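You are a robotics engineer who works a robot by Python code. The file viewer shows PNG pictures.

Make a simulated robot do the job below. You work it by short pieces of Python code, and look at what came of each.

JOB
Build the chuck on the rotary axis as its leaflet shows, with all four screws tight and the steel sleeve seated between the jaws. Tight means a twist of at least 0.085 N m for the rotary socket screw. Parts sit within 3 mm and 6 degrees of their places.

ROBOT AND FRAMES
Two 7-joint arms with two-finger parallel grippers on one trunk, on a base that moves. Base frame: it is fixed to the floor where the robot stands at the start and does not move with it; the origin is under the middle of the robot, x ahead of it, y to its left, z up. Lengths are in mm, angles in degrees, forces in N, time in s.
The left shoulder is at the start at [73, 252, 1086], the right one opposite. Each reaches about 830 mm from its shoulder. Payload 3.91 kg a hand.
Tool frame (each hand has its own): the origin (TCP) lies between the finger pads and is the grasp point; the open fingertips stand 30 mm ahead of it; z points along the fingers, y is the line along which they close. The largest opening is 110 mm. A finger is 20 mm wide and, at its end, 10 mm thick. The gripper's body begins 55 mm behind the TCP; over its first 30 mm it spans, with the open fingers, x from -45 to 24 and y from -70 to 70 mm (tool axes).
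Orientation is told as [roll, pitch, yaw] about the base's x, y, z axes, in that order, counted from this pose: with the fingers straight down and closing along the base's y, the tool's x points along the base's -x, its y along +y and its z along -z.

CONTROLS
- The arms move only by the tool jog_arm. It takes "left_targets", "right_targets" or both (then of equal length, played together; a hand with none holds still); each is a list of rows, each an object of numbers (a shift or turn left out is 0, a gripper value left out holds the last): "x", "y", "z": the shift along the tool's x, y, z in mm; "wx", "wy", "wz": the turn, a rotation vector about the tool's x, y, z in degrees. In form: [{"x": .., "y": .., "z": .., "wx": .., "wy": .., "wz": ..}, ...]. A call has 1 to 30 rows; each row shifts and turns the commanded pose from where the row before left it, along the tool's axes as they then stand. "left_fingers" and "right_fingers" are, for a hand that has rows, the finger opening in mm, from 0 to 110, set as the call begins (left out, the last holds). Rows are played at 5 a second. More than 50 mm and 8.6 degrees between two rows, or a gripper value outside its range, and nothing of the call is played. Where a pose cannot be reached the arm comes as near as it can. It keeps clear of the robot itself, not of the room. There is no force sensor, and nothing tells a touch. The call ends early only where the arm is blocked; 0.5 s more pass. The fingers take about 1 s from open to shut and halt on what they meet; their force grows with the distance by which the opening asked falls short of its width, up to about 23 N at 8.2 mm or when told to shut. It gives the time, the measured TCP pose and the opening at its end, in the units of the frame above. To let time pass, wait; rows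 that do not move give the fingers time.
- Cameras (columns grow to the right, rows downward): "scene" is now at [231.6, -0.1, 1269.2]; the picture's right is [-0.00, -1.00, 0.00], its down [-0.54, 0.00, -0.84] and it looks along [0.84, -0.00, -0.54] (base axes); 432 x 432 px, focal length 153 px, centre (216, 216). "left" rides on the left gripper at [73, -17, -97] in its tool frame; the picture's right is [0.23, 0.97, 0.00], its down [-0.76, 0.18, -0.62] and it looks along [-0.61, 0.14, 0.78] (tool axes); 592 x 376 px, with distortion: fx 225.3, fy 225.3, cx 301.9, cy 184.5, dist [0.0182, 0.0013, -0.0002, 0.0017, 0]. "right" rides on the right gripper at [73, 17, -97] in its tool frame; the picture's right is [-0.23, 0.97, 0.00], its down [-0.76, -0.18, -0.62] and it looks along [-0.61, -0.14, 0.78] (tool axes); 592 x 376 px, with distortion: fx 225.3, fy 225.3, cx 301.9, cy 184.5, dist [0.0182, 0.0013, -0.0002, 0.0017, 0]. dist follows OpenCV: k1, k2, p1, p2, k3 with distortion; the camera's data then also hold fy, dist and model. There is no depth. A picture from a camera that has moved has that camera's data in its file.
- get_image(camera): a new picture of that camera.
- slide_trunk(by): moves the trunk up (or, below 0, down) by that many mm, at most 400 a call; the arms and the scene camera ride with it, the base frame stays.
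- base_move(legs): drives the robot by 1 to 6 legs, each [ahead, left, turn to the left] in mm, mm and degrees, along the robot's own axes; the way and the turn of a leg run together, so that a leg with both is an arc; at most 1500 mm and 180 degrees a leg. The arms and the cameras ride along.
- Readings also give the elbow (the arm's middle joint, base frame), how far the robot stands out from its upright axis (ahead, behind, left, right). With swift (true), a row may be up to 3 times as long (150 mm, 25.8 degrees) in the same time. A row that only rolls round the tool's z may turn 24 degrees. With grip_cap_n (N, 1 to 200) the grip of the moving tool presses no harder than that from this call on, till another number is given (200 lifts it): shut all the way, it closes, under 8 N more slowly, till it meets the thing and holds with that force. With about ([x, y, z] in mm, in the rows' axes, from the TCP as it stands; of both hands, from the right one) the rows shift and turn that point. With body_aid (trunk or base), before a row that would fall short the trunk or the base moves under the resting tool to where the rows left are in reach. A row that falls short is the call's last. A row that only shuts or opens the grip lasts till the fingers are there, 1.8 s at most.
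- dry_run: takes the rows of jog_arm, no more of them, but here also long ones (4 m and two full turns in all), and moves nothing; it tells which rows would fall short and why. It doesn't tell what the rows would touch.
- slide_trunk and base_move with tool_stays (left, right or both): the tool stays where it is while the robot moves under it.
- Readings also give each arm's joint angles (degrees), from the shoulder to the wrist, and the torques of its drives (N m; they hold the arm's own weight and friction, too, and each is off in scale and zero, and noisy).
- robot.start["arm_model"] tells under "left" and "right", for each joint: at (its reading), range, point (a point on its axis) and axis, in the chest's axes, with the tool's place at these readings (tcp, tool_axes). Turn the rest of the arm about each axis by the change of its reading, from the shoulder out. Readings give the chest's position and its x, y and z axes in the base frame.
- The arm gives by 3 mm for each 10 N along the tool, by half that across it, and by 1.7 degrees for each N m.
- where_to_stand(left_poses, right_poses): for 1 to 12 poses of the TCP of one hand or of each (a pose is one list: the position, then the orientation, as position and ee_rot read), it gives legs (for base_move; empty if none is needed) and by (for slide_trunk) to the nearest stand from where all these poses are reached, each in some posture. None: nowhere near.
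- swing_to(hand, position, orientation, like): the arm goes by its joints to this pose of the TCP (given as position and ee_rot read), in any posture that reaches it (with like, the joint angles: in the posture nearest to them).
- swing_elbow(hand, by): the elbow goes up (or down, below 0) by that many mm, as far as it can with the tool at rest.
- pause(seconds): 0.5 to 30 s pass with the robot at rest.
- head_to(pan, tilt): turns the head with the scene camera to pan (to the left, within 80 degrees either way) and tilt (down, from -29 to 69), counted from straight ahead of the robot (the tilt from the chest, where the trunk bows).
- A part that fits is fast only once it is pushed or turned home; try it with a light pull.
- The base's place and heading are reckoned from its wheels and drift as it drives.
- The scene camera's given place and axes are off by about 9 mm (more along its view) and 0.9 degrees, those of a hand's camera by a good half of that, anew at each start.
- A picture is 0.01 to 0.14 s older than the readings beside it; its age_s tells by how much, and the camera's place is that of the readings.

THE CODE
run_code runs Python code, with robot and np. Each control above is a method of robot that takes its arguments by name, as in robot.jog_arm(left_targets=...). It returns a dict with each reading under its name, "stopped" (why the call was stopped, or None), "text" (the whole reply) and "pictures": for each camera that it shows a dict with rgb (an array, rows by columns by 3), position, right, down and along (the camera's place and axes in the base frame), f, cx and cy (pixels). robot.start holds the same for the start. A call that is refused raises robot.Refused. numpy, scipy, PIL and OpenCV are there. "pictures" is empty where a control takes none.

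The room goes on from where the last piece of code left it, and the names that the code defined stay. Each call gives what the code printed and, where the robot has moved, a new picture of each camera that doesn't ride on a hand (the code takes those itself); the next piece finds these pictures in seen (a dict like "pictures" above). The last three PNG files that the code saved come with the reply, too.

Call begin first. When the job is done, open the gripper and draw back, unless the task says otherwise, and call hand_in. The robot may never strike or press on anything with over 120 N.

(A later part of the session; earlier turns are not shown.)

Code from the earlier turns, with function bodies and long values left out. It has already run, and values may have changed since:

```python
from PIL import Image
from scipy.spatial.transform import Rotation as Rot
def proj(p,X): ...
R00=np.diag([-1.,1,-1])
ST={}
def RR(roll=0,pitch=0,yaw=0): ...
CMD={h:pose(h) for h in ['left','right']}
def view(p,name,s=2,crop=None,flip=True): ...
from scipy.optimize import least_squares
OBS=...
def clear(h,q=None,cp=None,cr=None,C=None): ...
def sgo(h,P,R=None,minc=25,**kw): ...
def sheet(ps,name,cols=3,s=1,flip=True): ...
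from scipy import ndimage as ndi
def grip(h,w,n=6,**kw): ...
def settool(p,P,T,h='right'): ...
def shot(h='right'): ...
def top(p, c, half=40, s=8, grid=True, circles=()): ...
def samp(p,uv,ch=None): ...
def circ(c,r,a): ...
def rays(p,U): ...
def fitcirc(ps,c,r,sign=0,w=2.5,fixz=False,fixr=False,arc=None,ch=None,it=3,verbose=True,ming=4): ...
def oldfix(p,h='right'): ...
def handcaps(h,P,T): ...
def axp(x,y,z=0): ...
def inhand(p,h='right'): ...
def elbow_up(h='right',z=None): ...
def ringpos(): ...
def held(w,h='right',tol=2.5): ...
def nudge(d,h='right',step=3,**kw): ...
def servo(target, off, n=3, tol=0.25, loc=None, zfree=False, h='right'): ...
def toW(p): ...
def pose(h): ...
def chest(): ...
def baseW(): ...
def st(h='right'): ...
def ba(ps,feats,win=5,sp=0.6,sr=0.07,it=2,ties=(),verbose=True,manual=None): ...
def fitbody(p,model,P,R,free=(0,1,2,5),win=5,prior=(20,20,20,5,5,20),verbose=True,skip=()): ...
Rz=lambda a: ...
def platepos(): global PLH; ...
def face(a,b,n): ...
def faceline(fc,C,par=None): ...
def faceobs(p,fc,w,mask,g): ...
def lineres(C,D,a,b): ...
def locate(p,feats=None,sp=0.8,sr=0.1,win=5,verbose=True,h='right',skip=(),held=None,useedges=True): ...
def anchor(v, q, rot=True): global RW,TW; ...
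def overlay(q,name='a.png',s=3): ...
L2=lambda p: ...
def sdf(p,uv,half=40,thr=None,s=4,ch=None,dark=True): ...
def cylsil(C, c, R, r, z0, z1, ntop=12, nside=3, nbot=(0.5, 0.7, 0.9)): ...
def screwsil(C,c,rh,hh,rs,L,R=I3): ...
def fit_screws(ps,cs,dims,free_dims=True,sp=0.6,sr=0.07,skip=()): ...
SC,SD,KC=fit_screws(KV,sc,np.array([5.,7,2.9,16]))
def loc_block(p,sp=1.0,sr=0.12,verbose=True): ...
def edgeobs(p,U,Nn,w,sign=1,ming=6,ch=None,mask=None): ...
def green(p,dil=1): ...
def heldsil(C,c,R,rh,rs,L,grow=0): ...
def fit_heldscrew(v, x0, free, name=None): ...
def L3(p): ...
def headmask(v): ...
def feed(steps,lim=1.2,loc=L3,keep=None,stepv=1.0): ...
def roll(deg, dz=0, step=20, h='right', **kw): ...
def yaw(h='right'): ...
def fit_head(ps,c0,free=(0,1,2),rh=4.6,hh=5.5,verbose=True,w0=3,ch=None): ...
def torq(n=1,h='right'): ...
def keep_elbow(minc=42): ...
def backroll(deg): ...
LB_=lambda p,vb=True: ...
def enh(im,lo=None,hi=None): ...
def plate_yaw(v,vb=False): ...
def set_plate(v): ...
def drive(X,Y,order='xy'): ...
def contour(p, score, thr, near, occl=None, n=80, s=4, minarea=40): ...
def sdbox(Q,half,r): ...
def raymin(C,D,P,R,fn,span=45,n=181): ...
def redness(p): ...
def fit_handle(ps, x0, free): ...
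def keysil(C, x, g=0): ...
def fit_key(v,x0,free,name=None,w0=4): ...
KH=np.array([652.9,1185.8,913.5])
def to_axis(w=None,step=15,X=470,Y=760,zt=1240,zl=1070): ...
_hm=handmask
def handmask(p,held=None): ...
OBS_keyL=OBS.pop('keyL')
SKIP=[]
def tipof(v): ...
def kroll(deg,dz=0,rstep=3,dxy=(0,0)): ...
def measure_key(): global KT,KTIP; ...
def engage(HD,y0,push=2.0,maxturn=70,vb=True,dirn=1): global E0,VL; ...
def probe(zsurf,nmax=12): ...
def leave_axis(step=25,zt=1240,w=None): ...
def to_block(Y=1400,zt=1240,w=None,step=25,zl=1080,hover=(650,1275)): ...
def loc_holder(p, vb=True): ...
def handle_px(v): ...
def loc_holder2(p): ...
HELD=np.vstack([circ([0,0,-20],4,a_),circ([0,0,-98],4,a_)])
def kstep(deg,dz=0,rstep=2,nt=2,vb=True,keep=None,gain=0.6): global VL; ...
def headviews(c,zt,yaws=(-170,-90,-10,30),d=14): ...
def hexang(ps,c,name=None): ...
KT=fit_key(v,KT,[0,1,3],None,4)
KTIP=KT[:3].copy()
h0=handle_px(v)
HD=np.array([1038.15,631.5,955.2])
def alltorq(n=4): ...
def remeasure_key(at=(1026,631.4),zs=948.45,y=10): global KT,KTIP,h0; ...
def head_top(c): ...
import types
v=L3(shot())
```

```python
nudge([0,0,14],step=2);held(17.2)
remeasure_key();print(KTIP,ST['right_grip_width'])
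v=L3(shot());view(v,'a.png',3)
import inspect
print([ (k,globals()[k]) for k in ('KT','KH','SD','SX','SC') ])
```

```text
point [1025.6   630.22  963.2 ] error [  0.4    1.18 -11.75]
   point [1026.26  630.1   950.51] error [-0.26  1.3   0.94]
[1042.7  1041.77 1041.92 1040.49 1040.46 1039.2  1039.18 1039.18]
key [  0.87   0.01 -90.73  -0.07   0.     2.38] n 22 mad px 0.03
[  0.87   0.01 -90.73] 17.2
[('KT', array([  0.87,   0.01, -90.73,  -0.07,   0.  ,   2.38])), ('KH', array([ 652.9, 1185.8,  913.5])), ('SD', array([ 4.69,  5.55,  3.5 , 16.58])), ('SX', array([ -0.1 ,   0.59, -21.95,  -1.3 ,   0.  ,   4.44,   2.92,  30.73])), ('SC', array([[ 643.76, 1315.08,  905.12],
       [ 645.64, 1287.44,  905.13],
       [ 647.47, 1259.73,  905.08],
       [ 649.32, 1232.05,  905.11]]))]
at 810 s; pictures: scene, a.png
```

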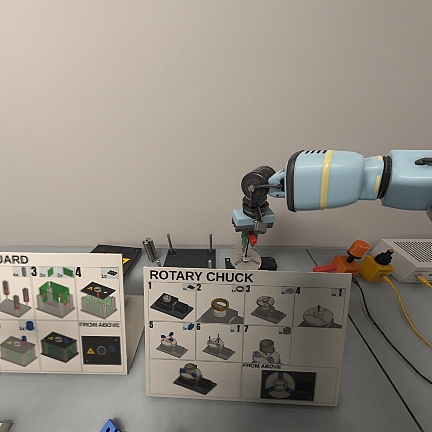

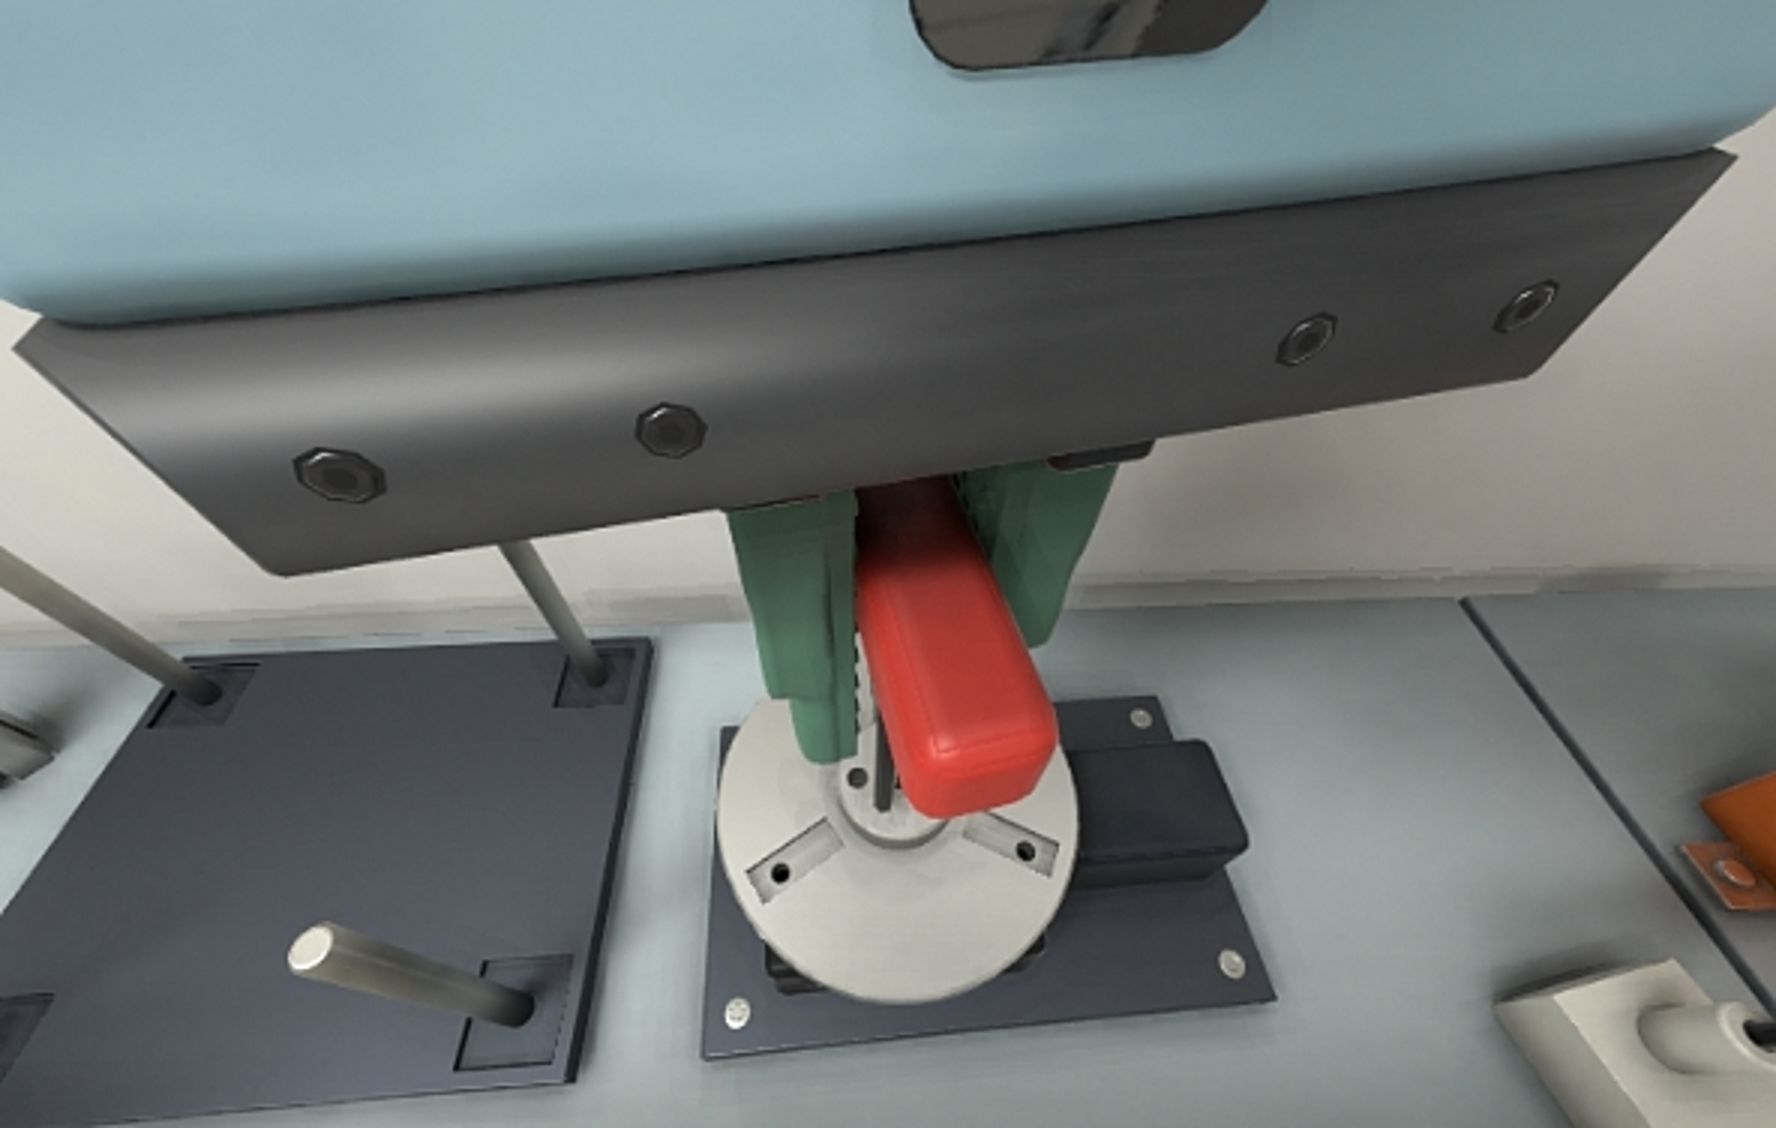

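```python
q=to_block(zt=1277,w=17.2,step=15,zl=1090,hover=(650,1215));held(17.2)
sgo('right',KH+[0,0,25]-RR(0,0,3.7)@R00@KTIP,RR(0,0,3.7),step=10,quiet=True,minc=10)
v=loc_holder2(shot());print(v['tcp'],tipof(v));KT=fit_key(v,KT,[0,1,3],'b.png',3);KTIP=KT[:3].copy();view(v,'a.png',3);st()
```

```text
base [ 261.98 1401.99] -0.85
block [1, 2, 3] [0] corr [-1.36 -0.52  0.21 -0.01  0.04 -0.09] mad 0.5 tcp [ 648.89 1215.49 1088.04]
block [1, 2, 3] [0] corr [ 0.05  0.04  0.13 -0.01  0.04 -0.06] mad 0.52 tcp [ 648.94 1215.53 1088.17]
anchored by [-1.31 -0.48  0.  ] 0
[ 652.46 1188.1  1029.2 ] [ 653.08 1188.01  938.46]
key [  0.95   0.05 -90.73   0.17   0.     2.38] n 23 mad px 0.1
  elbow [ 521.7   922.22 1310.6 ] q [137.0, 46.5, -120.8, 123.7, -78.8, 71.9, -113.9] [(166, 'body', 'leafB'), (181, 'body', 'leafB'), (191, 'neck', 'leafB')]
at 828 s; pictures: scene, b.png, a.png
```

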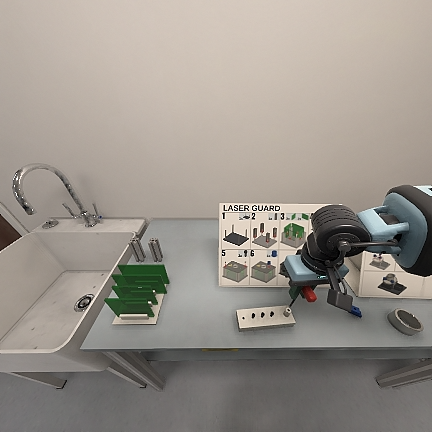

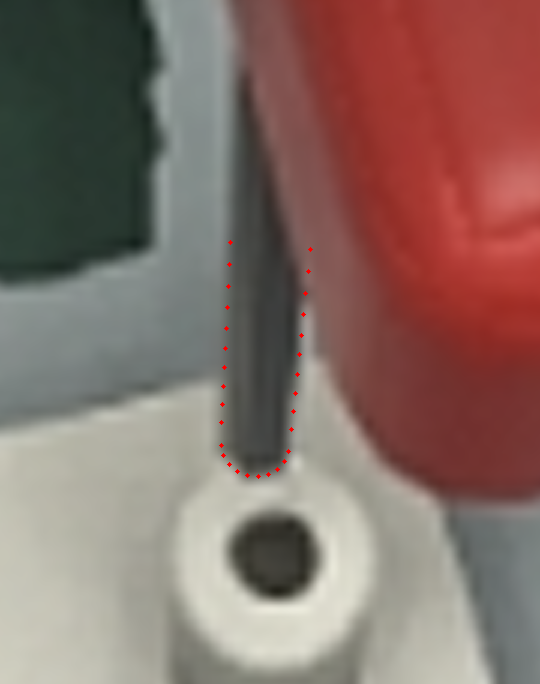

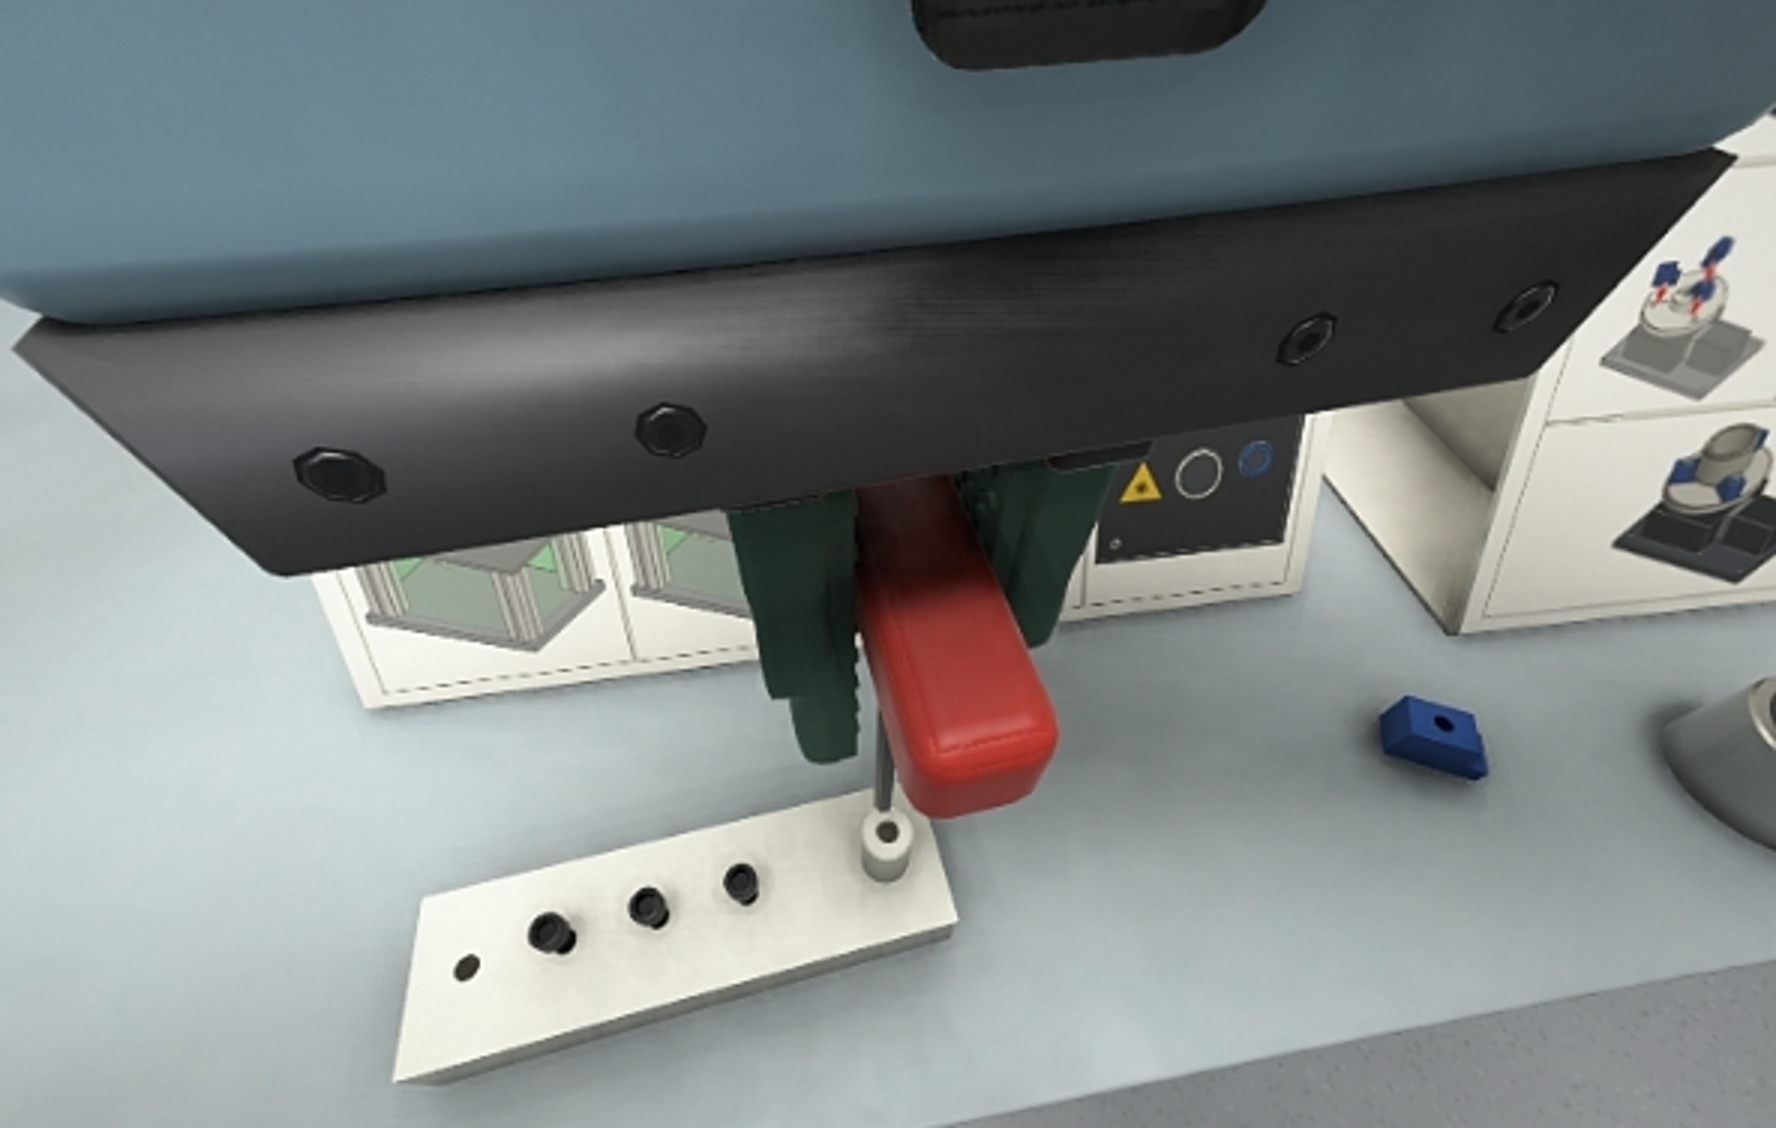

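```python
v=servo(KH+[0,0,2],KTIP,4,loc=loc_holder2)
o=feed([-3,-3,-6,-10,-10,-10,-3.5],lim=1.8,loc=loc_holder2,keep=KH+[-KTIP[0],0,0],stepv=3)
print(tipof(o[-1]));view(o[-1],'a.png',2)
```

```text
point [ 653.13 1188.01  938.61] error [ -0.23  -2.21 -23.11]
   point [ 652.58 1184.73  915.15] error [0.32 1.07 0.35]
   point [ 652.75 1184.73  914.96] error [0.15 1.07 0.54]
   point [ 653.27 1186.17  916.17] error [-0.37 -0.37 -0.67]
tcp [ 652.36 1186.49 1004.86] lag [0.15 0.48 0.81] grip 17.2 (154, 'body', 'leafB')
tcp [ 652.21 1186.32 1001.84] lag [0.24 0.73 0.8 ] grip 17.2 (153, 'body', 'leafB')
tcp [ 652.18 1185.95  995.36] lag [0.37 0.67 0.31] grip 17.2 (150, 'body', 'leafB')
tcp [ 652.35 1186.14  985.77] lag [0.68 0.95 0.72] grip 17.2 (145, 'body', 'leafB')
tcp [ 652.21 1186.33  975.64] lag [0.78 1.34 0.59] grip 17.2 (141, 'body', 'leafB')
tcp [ 652.22 1185.89  965.92] lag [0.95 1.22 0.87] grip 17.2 (135, 'body', 'leafB')
tcp [ 651.85 1186.08  961.89] lag [0.73 1.47 0.34] grip 17.2 (134, 'body', 'leafB')
[ 652.51 1185.81  871.16]
at 838 s; pictures: scene, a.png
```

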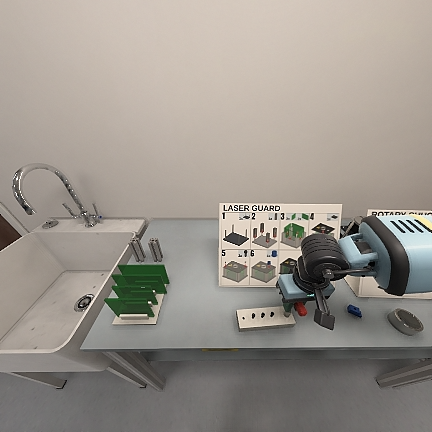

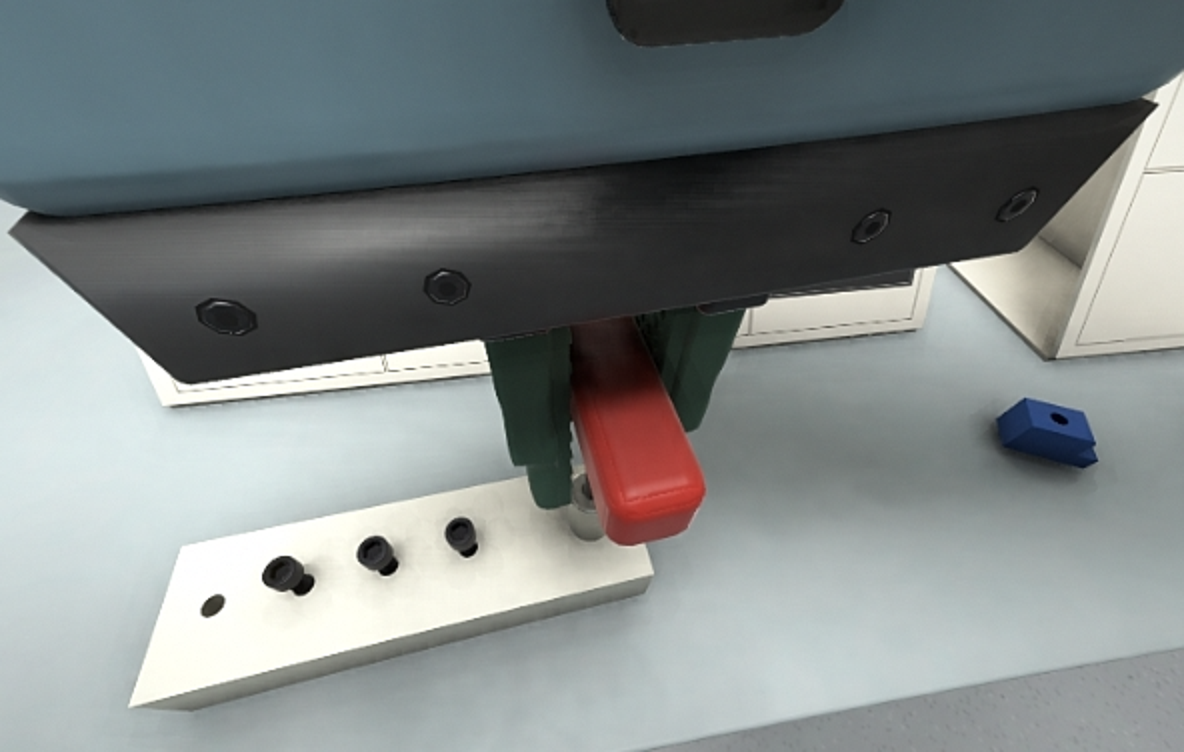

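```python
nudge([0,0,-4],step=2);print(grip('right',36));v=loc_holder2(shot());print(v['tcp'])
nudge([0,0,75],step=10);v=loc_holder2(shot());view(v,'a.png',2)
OBS['keyL']=OBS_keyL;print(OBS_keyL.min(0),OBS_keyL.max(0));print({k:(np.round(o.min(0)),np.round(o.max(0))) for k,o in OBS.items()})
```

```text
36.3
[ 651.77 1185.84  959.49]
[ 618. 1176.  965.] [ 688. 1197.  983.]
{'leafA': (array([698., 470., 860.]), array([ 885.,  918., 1136.])), 'leafB': (array([758., 966., 860.]), array([ 928., 1412., 1139.])), 'rods': (array([993., 761., 870.]), array([1120.,  940.,  985.])), 'orange': (array([990., 248., 935.]), array([1052.,  303., 1040.])), 'keyR': (array([955., 364., 880.]), array([983., 432., 988.])), 'post': (array([625., 480., 850.]), array([625., 480., 965.])), 'keyL': (array([ 618., 1176.,  965.]), array([ 688., 1197.,  983.]))}
at 842 s; pictures: scene, a.png
```

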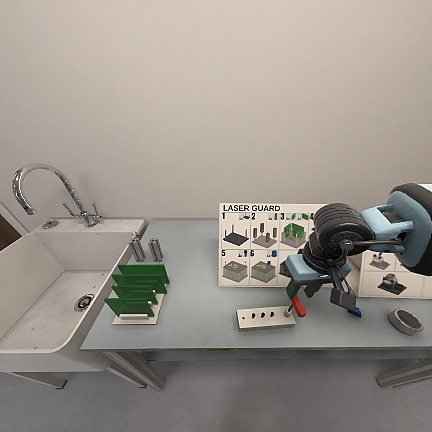

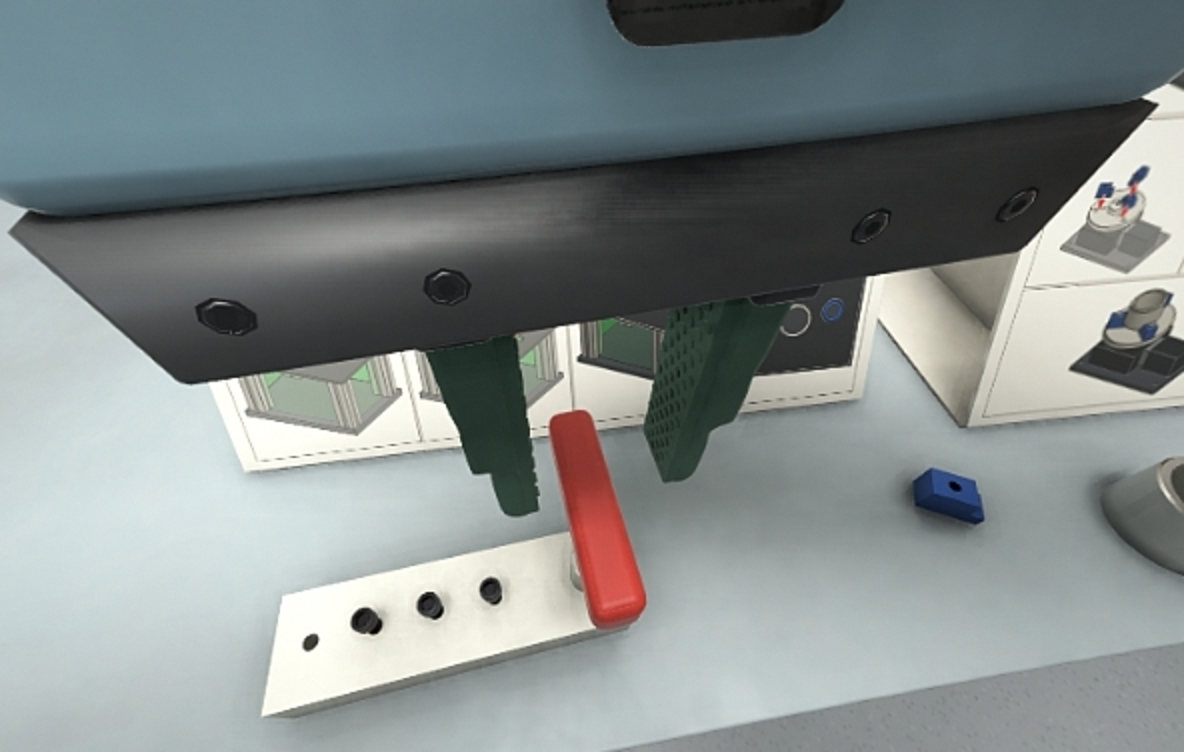

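```python
sgo('right',[705,1292,1035],RR(0,0,0),quiet=True,minc=12)
sgo('right',[708,1292,903],RR(0,0,0),quiet=True,minc=12,step=15)
v=loc_block(shot());Vc=[v];view(v,'a.png',2)
ims=[enh(top(v,SC[j],9,30,grid=False)) for j in (1,2,3)]; sheet(ims,'b.png',3,flip=False)
```

```text
block [2, 3] [] corr [-0.32  0.33  1.47 -0.02  0.08  0.27] mad 0.29 tcp [ 708.5  1293.56  903.02]
at 846 s; pictures: scene, a.png, b.png
```

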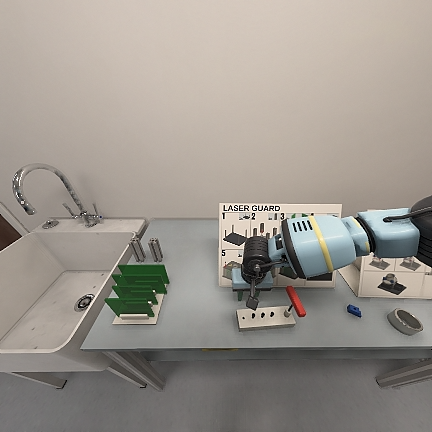

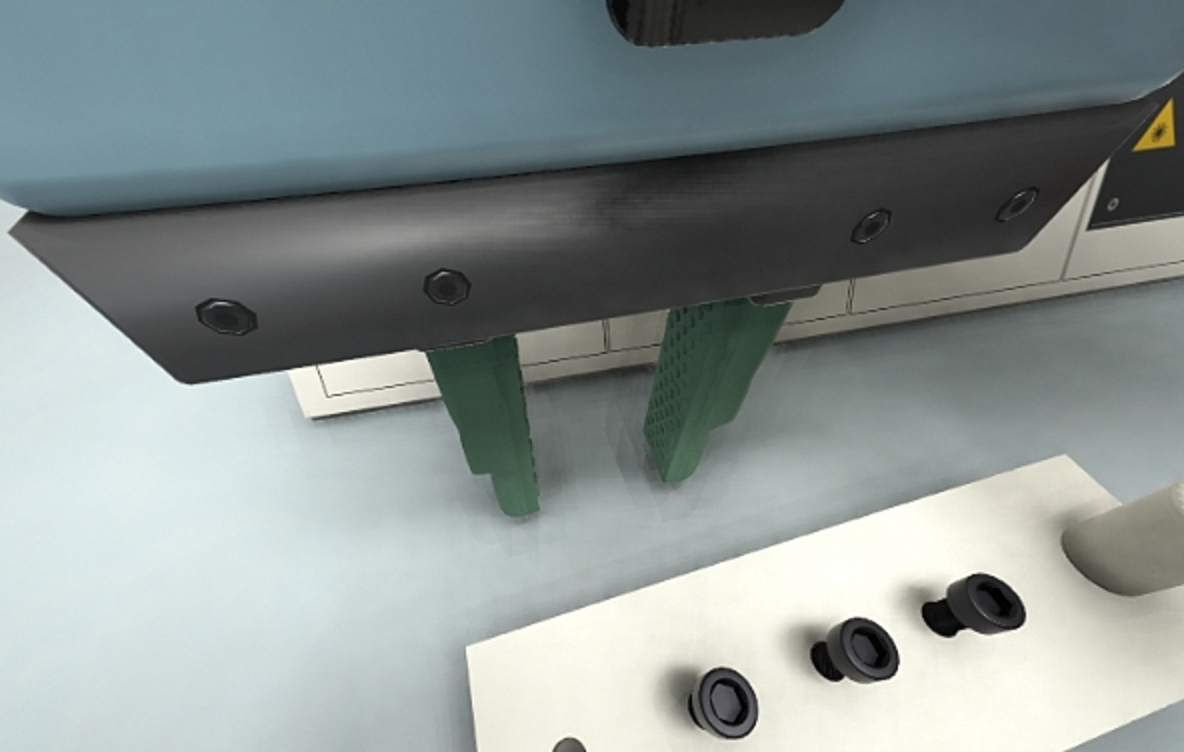

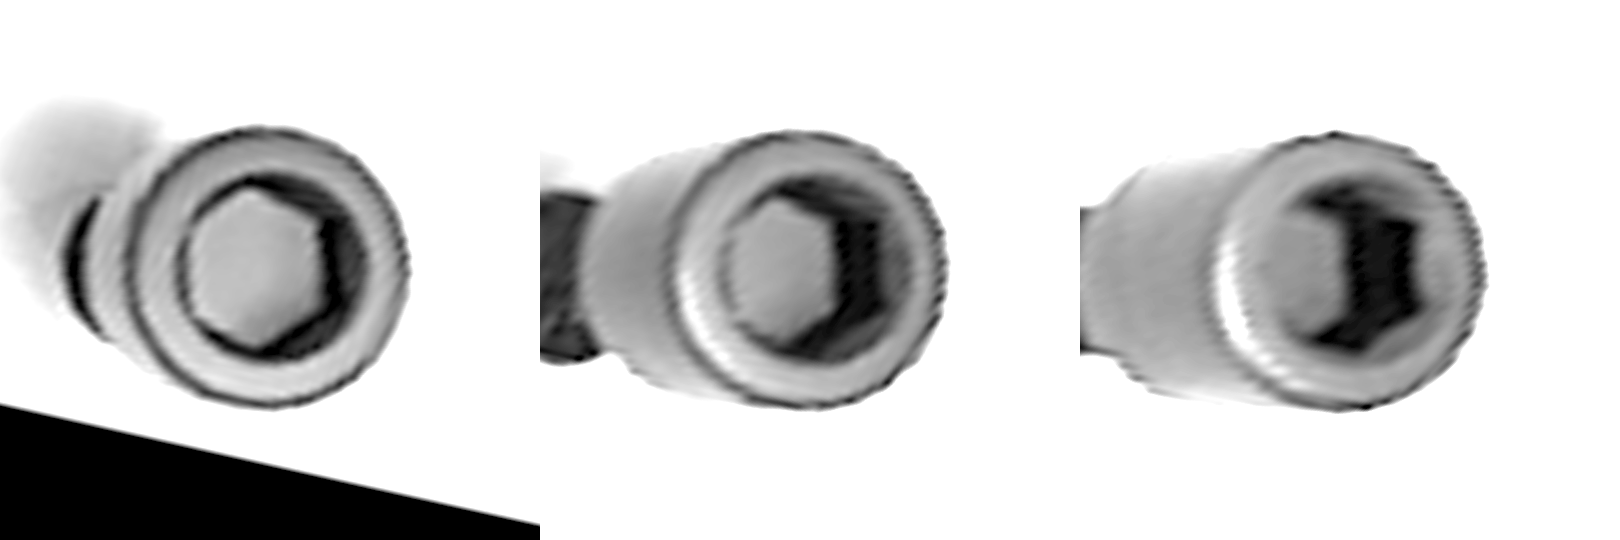

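```python
sgo('right',[705,1292,1035],RR(0,0,0),quiet=True,minc=12,step=20)
Vh=[]
for P,y in (([655,1225,1040],0),([675,1165,1030],20),([652.9,1186,1025],3.7)):
    sgo('right',P,RR(0,0,y),quiet=True,minc=12);Vh.append(loc_holder2(shot()));print(Vh[-1]['tcp']-CMD['right'][0])
HX=fit_handle(Vh,[652.9,1185.8,974,0,0,3.7,35,9,9,3],list(range(10)))
sheet(Vh,'a.png',3)
```

```text
[ 0.46  2.81 -0.94]
[0.96 1.85 0.85]
[0.69 2.03 1.33]
handle [ 652.9 1185.8  974.     0.     0.     3.7   35.     9.     9.     3. ] mad 0.0 10
at 852 s; pictures: scene, a.png
```

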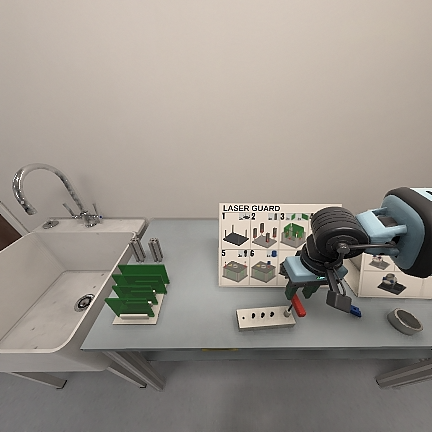

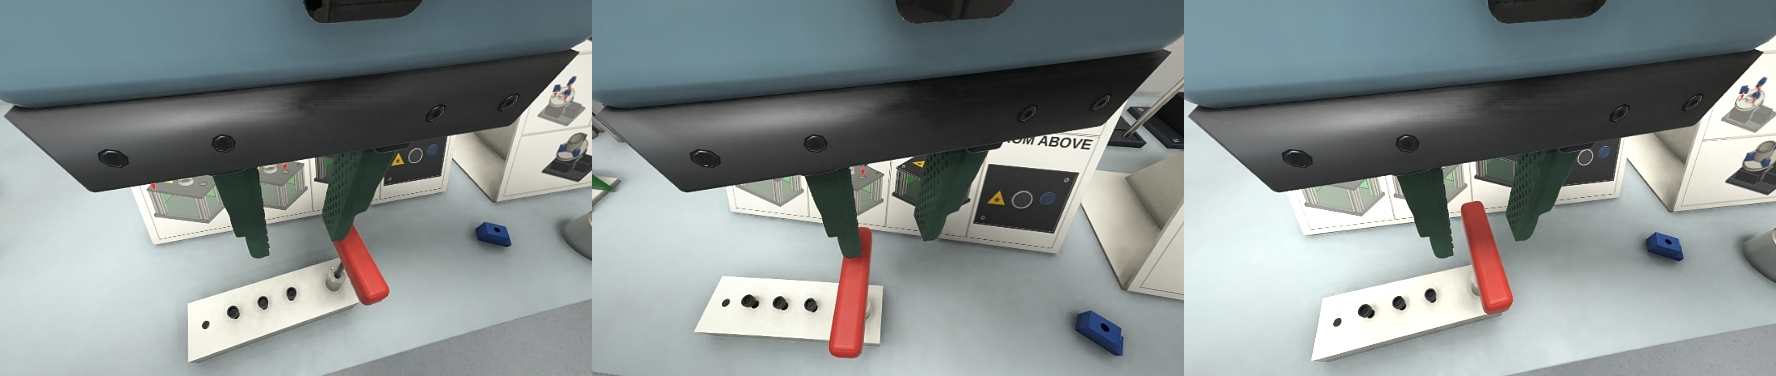

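```python
def fit_handle(ps,x0,free):
    x=np.array(x0,float);Ob=[(p['position'],rays(p,U)) for p in ps for U in [contour(p,redness(p),55,proj(p,x[:3])[0],occl=_hm(p))] if len(U)]
    def f(y):
        z=x.copy();z[free]=y;R=Rot.from_rotvec(z[3:6],degrees=True).as_matrix()
        return np.concatenate([raymin(C,D,z[:3],R,lambda Q:sdbox(Q,z[6:9],z[9])) for C,D in Ob]+[(y-x[free])*0.05])
    s=least_squares(f,x[free],loss='soft_l1',f_scale=0.3,diff_step=1e-5);x[free]=s.x;print('handle',x,'mad',np.median(np.abs(s.fun)).round(2),len(s.fun));return x
HX=fit_handle(Vh,[652.9,1185.8,974,0.1,0.1,3.7,35,9,9,3],list(range(10)))
HX2=fit_handle(Vh,[652.9,1185.8,974,0.1,0.1,3.7,HX[6],HX[7],9,3],[0,1,2,4,5])
```

```text
handle [ 652.01 1186.01  975.07   -1.24    0.5     4.15   37.1     8.43    9.24    4.45] mad 0.11 229
handle [ 652.37 1186.01  974.25    0.1     1.51    4.21   37.1     8.43    9.      3.  ] mad 0.19 224
at 852 s; pictures: none, as the robot has not moved
```

```python
OBS.pop('keyL')
sgo('right',[652.3,1184,1000],RR(0,0,4.0),quiet=True,step=10)
v=servo([652.6,1185.9,973],[0,0,0],4,loc=loc_holder2)
print(grip('right',0));v=loc_holder2(shot());print(v['tcp'],handle_px(v));hA=handle_px(v);zA=v['tcp'][2]
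for d in (-1.5,-1.5,-1.5):
    nudge([0,0,d],step=1);v=loc_holder2(shot());print(v['tcp'],v['tcp']-CMD['right'][0],handle_px(v)-hA,ST['right_grip_width'])
nudge([0,0,8],step=2);v=loc_holder2(shot());print(v['tcp'],handle_px(v)-hA);view(v,'a.png',2)
```

```text
point [ 653.54 1185.99  999.98] error [ -0.94  -0.09 -26.98]
   point [ 651.87 1185.69  973.79] error [ 0.73  0.21 -0.79]
   point [ 652.95 1185.87  973.89] error [-0.35  0.03 -0.89]
   point [ 652.91 1186.12  972.76] error [-0.31 -0.22  0.24]
17.4
[ 653.01 1186.01  972.45] [275.49 126.03  28.79]
[ 653.   1186.06  972.38] [1.26 1.91 2.54] [-0.08 -0.08 -0.4 ] 17.4
[ 653.06 1186.69  972.3 ] [1.32 2.55 3.96] [-0.02 -0.07 -0.36] 17.4
[ 653.   1186.78  972.34] [1.26 2.64 5.5 ] [0.11 0.05 0.07] 17.4
[ 652.87 1186.62  976.41] [0.23 0.14 0.59]
at 860 s; pictures: scene, a.png
```

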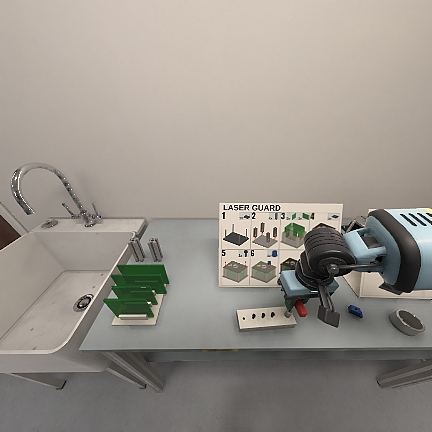

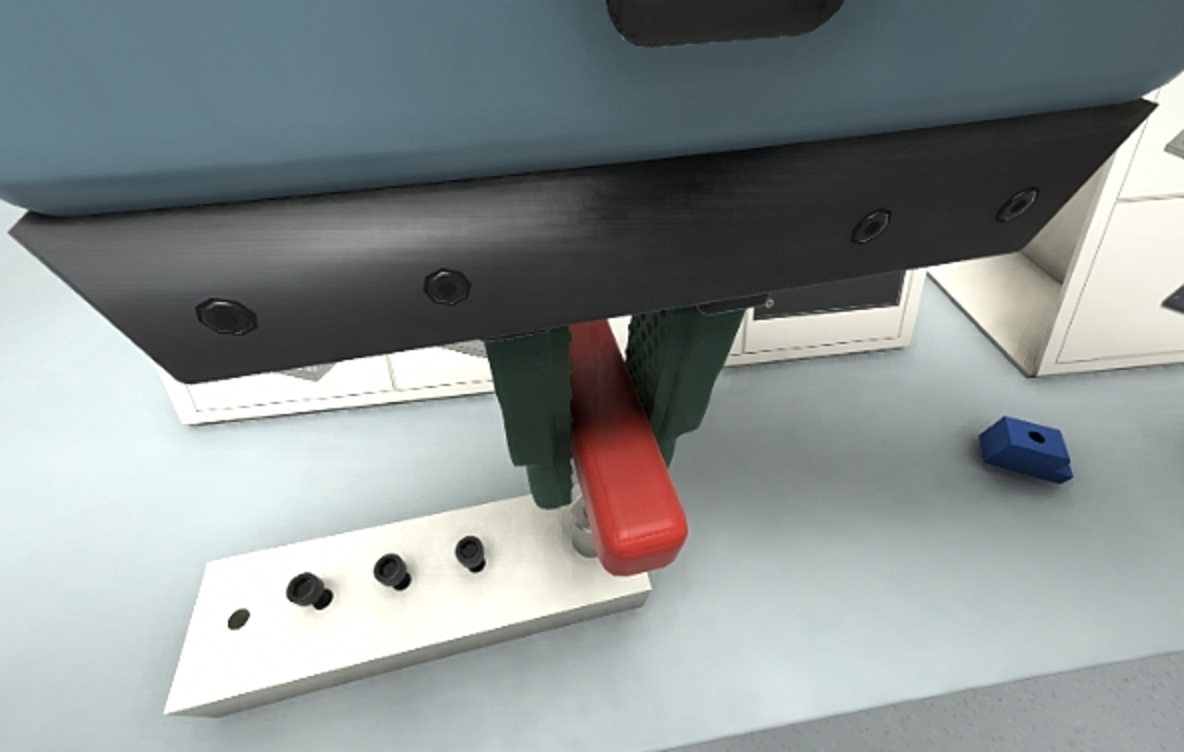

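```python
for d in (10,15,15,15,20):
    nudge([0,0,d],step=4);held(17.4)
v=loc_holder2(shot());print(v['tcp'],handle_px(v)-hA)
KT=np.array([0,0,-107.15,0,0,2.38]);KT=fit_key(v,KT,[0,1],'b.png',3);view(v,'a.png',2)
```

```text
[ 653.15 1186.41 1050.27] [0.45 0.75 1.  ]
key [  -0.97    0.08 -107.15    0.      0.      2.38] n 19 mad px 0.05
at 866 s; pictures: scene, b.png, a.png
```

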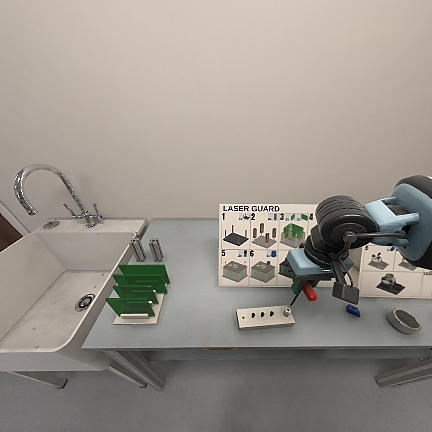

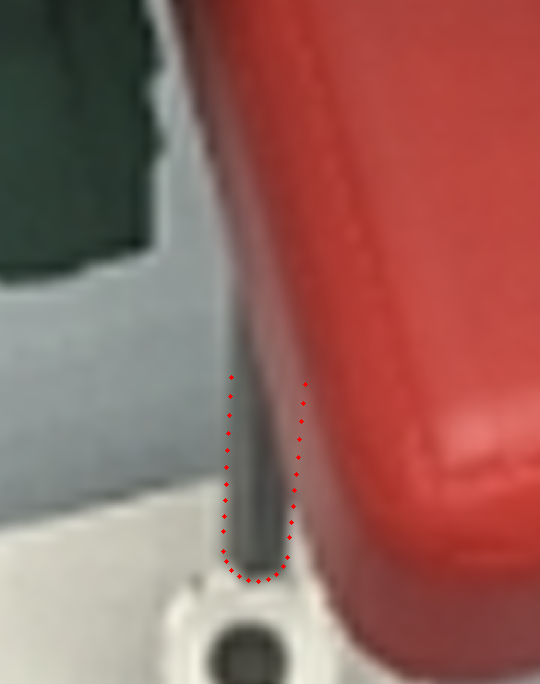

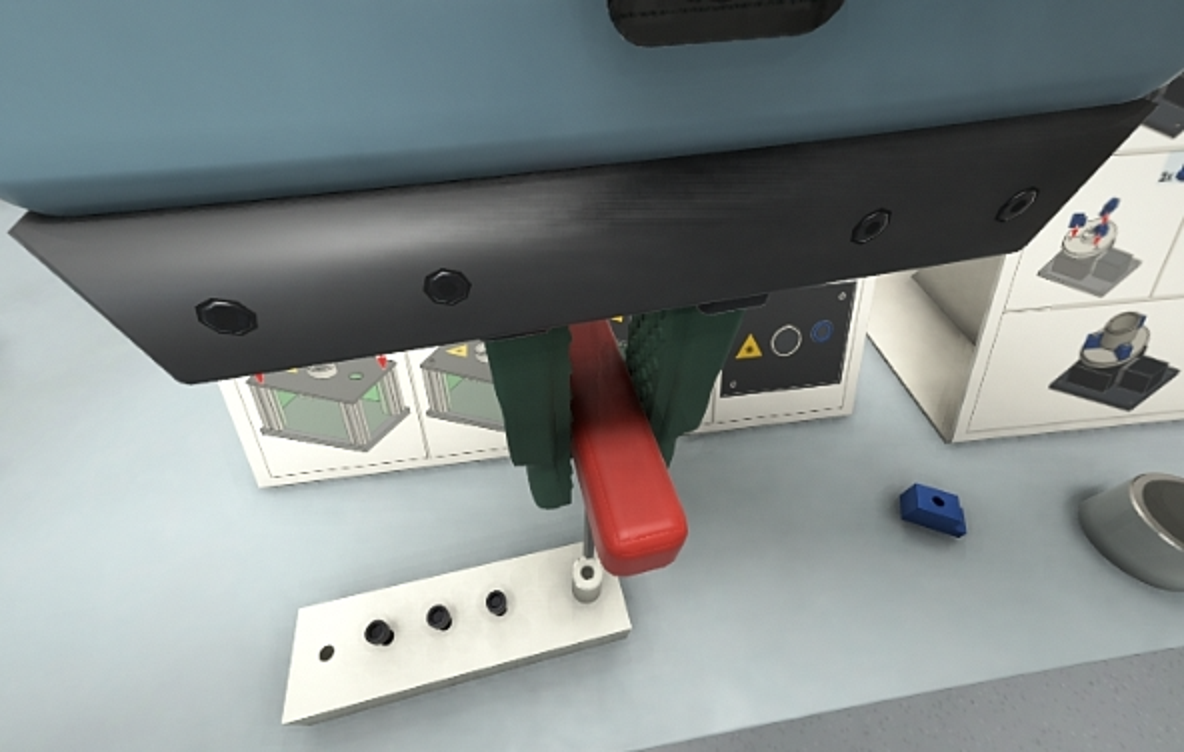

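```python
KTIP=KT[:3].copy()
v=to_axis(w=17.4,zt=1288,zl=1115);held(17.4)
remeasure_key();print(KTIP,h0);st()
print(HELD if HELD is None else (HELD.min(0),HELD.max(0)),SKIP)
```

```text
base [483.4  755.87] 0.55
locate ['fl', 'fr'] edges [28, 8, 8, 27, 27] corr [-2.05  3.51  0.54  0.1  -0.14  0.18] sd [1.11 0.93 0.38] maxres 0.12 tcp [1027.    593.27 1115.04] tcp-cmd [-1.    3.27  0.04]
locate ['fl', 'fr'] edges [27, 8, 8, 27, 27] corr [-0.16 -0.04 -0.03  0.01 -0.04  0.01] sd [0.71 0.65 0.35] maxres 0.11 tcp [1026.84  593.23 1115.01] tcp-cmd [-1.16  3.23  0.01]
anchored by [-2.2   3.47  0.  ] 0.19
  elbow [ 782.6   433.85 1412.  ] q [151.5, 15.3, -144.0, 83.3, -39.1, 65.7, -143.5] [(86, 'wrist', 'wall'), (90, 'body', 'wall'), (90, 'fore2', 'wall')]
   point [1025.1   631.59  963.71] error [  0.9   -0.19 -12.26]
   point [1026.43  630.77  951.59] error [-0.43  0.63 -0.14]
[1058.77 1058.63 1056.78 1056.22 1056.22 1056.19]
key [  -0.82   -0.03 -107.74   -0.48    0.      2.38] n 18 mad px 0.01
[  -0.82   -0.03 -107.74] [278.43 130.26  35.96]
  elbow [ 816.9   417.05 1338.5 ] q [137.2, 19.4, -124.2, 83.6, -59.4, 71.7, -138.0] [(61, 'cam', 'leafA'), (78, 'cable', 'leafA'), (85, 'body', 'wall')]
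(array([ -4.,  -4., -98.]), array([  4.,   4., -20.])) []
at 893 s; pictures: scene
```

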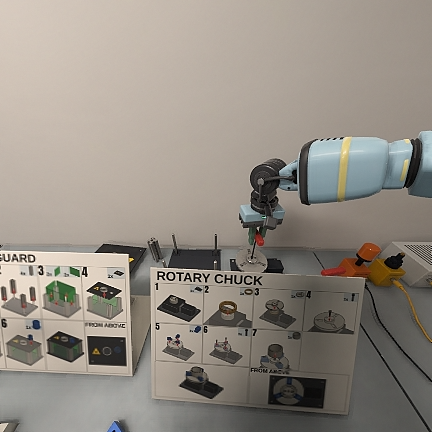

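```python
HELD=np.array([[x,y,z] for x in(-4,4) for y in(-4,4) for z in(-110,-20)],float)
def look_centre():
    sgo('right',[CMD['right'][0][0],CMD['right'][0][1],1078],step=10,quiet=True,minc=12)
    sgo('right',[1098,662,1075],RR(0,0,0),step=12,quiet=True,minc=12)
    v=servo([1098,662,1060],[0,0,0],2,loc=L3)
    sgo('right',CMD['right'][0]+[0,0,-66],step=10,quiet=True,minc=12)
    v=L3(shot());vs=[v]+[settool(shot(),v['tcp'],v['T']) for i in range(3)]
    w=dict(v);w['rgb']=np.mean([p['rgb'] for p in vs],0).astype('f4');print(v['tcp'],v['sd'],clear('right'))
    sgo('right',CMD['right'][0]+[0,0,82],step=12,quiet=True,minc=12)
    return v,w
v,w=look_centre();view(v,'a.png',2);HEXV=[w]
Image.fromarray(enh(top(w,HD,9,40,grid=False))).save('b.png')
```

```text
point [1098.46  661.95 1075.54] error [ -0.46   0.05 -15.54]
   point [1098.1   660.92 1060.15] error [-0.1   1.08 -0.15]
[1097.36  661.14  994.22] [0.1  0.1  0.16 0.04 0.07 0.03] [(17, 'wrist', 'wall'), (20, 'body', 'wall'), (21, 'fore2', 'wall'), (21, 'neck', 'wall')]
at 901 s; pictures: scene, a.png, b.png
```

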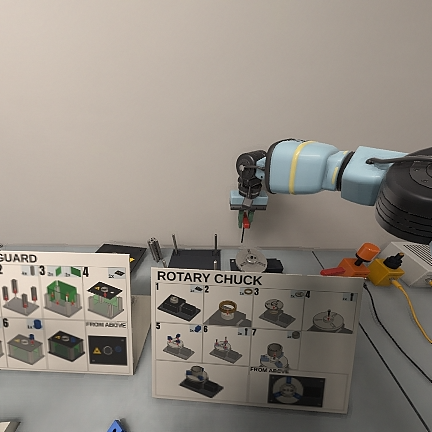

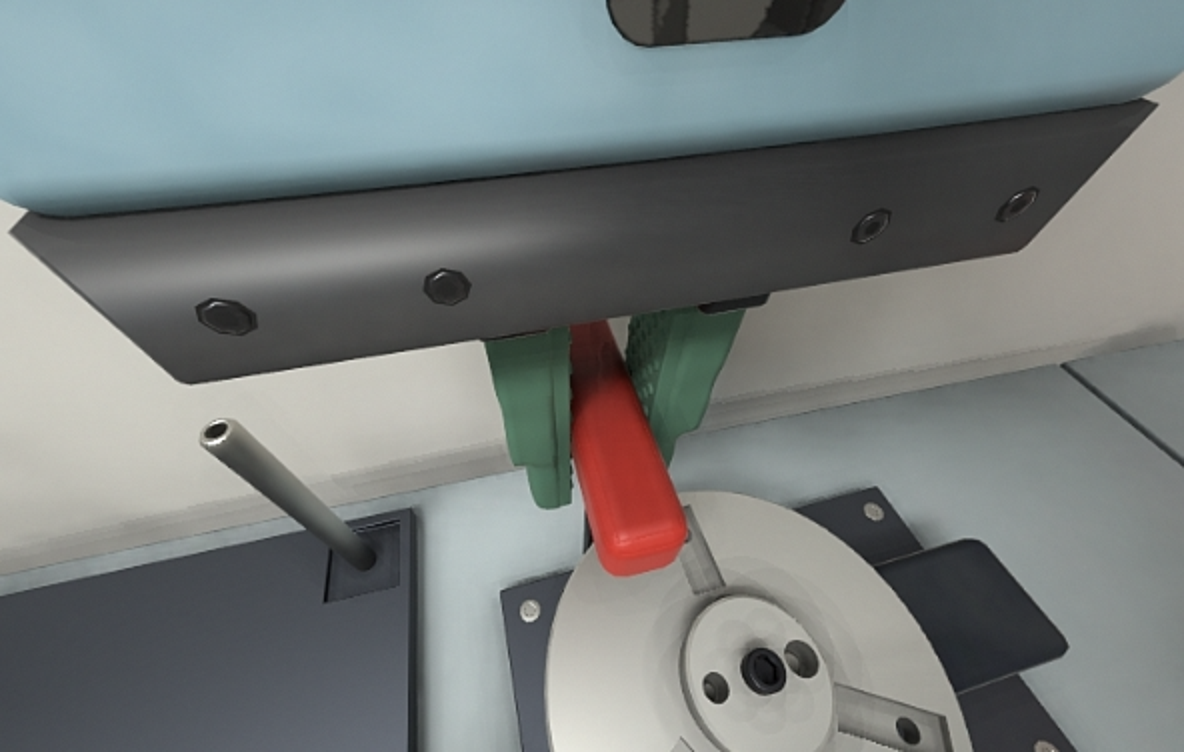

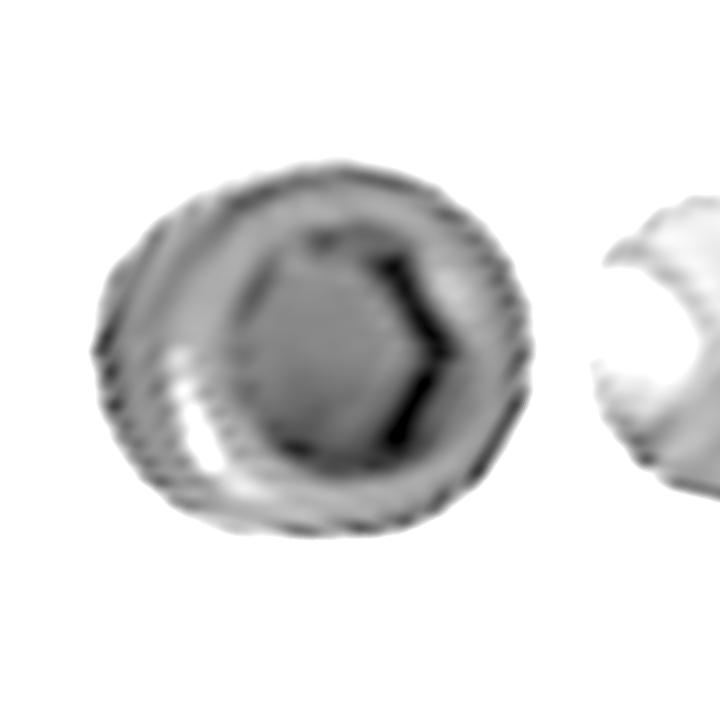

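```python
def hexfit(p,c,name=None,guess=None,rng=1.2):
    c=np.array(c,float);s=10;half=5;im=top(p,c,half,s,grid=False).astype(float).mean(2)
    n=2*half*s;g=(np.arange(n)+0.5)/s-half;X=-g[:,None]+0*g;Y=-g[None,:]+0*g[:,None]
    d=c-p['position'];k=d[:2]/-d[2];res=0.5*(d@p['along'])/225*s
    def render(phi):
        cls=np.zeros((n,n));done=np.hypot(X,Y)>3.2;nr=np.radians(phi+30+np.arange(6)*60)
        for z in np.arange(0.05,3.9,0.1):
            x=X+k[0]*z;y=Y+k[1]*z;h=np.max([x*np.cos(a)+y*np.sin(a) for a in nr],0)
            hit=~done&(h>2.5)&(np.hypot(x,y)>3.2-z*0.7);cls[hit]=1 if z<1.0 else 2;done|=hit
        return [ndi.gaussian_filter((cls==j)*1.,res*1.1) for j in (1,2)]+[ndi.gaussian_filter(~done*1.,res*1.1)]
    m=np.hypot(X,Y)<3.3;best=[]
    for phi in range(0,60,2):
        L=render(phi);A=np.c_[np.array([l[m] for l in L]).T,(L[0]*X)[m],(L[0]*Y)[m],np.ones(m.sum()),X[m],Y[m]];Q,_=np.linalg.qr(A);b=None
        r=int(rng*s)
        for i in range(-r,r+1):
            for j in range(-r,r+1):
                I=np.roll(im,(-i,-j),(0,1))[m];e=(I@I-((Q.T@I)**2).sum())/((I-I.mean())**2).sum()
                if (b is None or e<b[0]) and (L[1][m]-L[1][m].mean())@I<0 and I.max()<110: b=(e,phi,-i/s,-j/s)
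        if b: best.append(b)
    best=np.array(best);b=best[best[:,0].argmin()];print('hex corner dir %.0f, offset'%b[1],b[2:],'err %.2f (worst %.2f)'%(b[0],best[:,0].max()));return b[1]
for j in (1,2,3): hexfit(Vc[0],SC[j])
hexfit(HEXV[0],HD)
```

```text
hex corner dir 0, offset [ 0.3 -0.8] err 0.44 (worst 0.46)
hex corner dir 0, offset [ 0.  -0.4] err 0.05 (worst 0.12)
hex corner dir 2, offset [ 0.  -0.7] err 0.05 (worst 0.14)
hex corner dir 30, offset [ 0.3 -0.1] err 0.16 (worst 0.24)
at 901 s; pictures: none, as the robot has not moved
```

```python
sgo('right',[1030,640,1080],RR(0,0,10),step=12,quiet=True,minc=12);v=measure_key();print(handle_px(v)-h0);h0=handle_px(v)
x=fit_head([HEXV[0]],HD,free=(0,1),rh=4.7,hh=6.3)
v=engage(HD,12,push=1.0,maxturn=40)
```

```text
key [  -0.8     0.06 -107.74   -0.3     0.      2.38] n 14 mad px 0.04
[0.09 0.15 0.77]
head [1038.34  631.71  955.2     4.7     6.3 ] n 28 mad 0.09
   point [1037.43  631.24  962.6 ] error [ 0.72  0.26 -5.4 ]
   point [1038.29  631.18  957.41] error [-0.14  0.32 -0.21]
   point [1038.37  631.26  957.56] error [-0.22  0.24 -0.36]
   point [1038.37  632.27  957.48] error [-0.22 -0.77 -0.28]
12.0 tip [1037.71  631.17  954.59] lag [-0.49 -0.7  -0.11] ang -0.39 grip 17.4 t7 [-0.1] hdl [-0.06 -0.15 -0.83]
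12.0 tip [1038.46  631.59  953.62] lag [-0.31 -0.32  1.22] ang -0.39 grip 17.4 t7 [-0.1] hdl [-0.07 -0.2  -0.94]
8.0 tip [1038.4   631.69  952.04] lag [-0.66 -0.18 -0.36] ang -0.15 grip 17.4 t7 [-0.08] hdl [-0.04 -0.04 -0.36]
8.0 tip [1038.37  631.77  951.28] lag [-0.74 -0.08  0.79] ang -0.17 grip 17.4 t7 [-0.07] hdl [-0.02 -0.1  -0.69]
engaged depth 3.92 at yaw 8.0
at 908 s; pictures: scene
```

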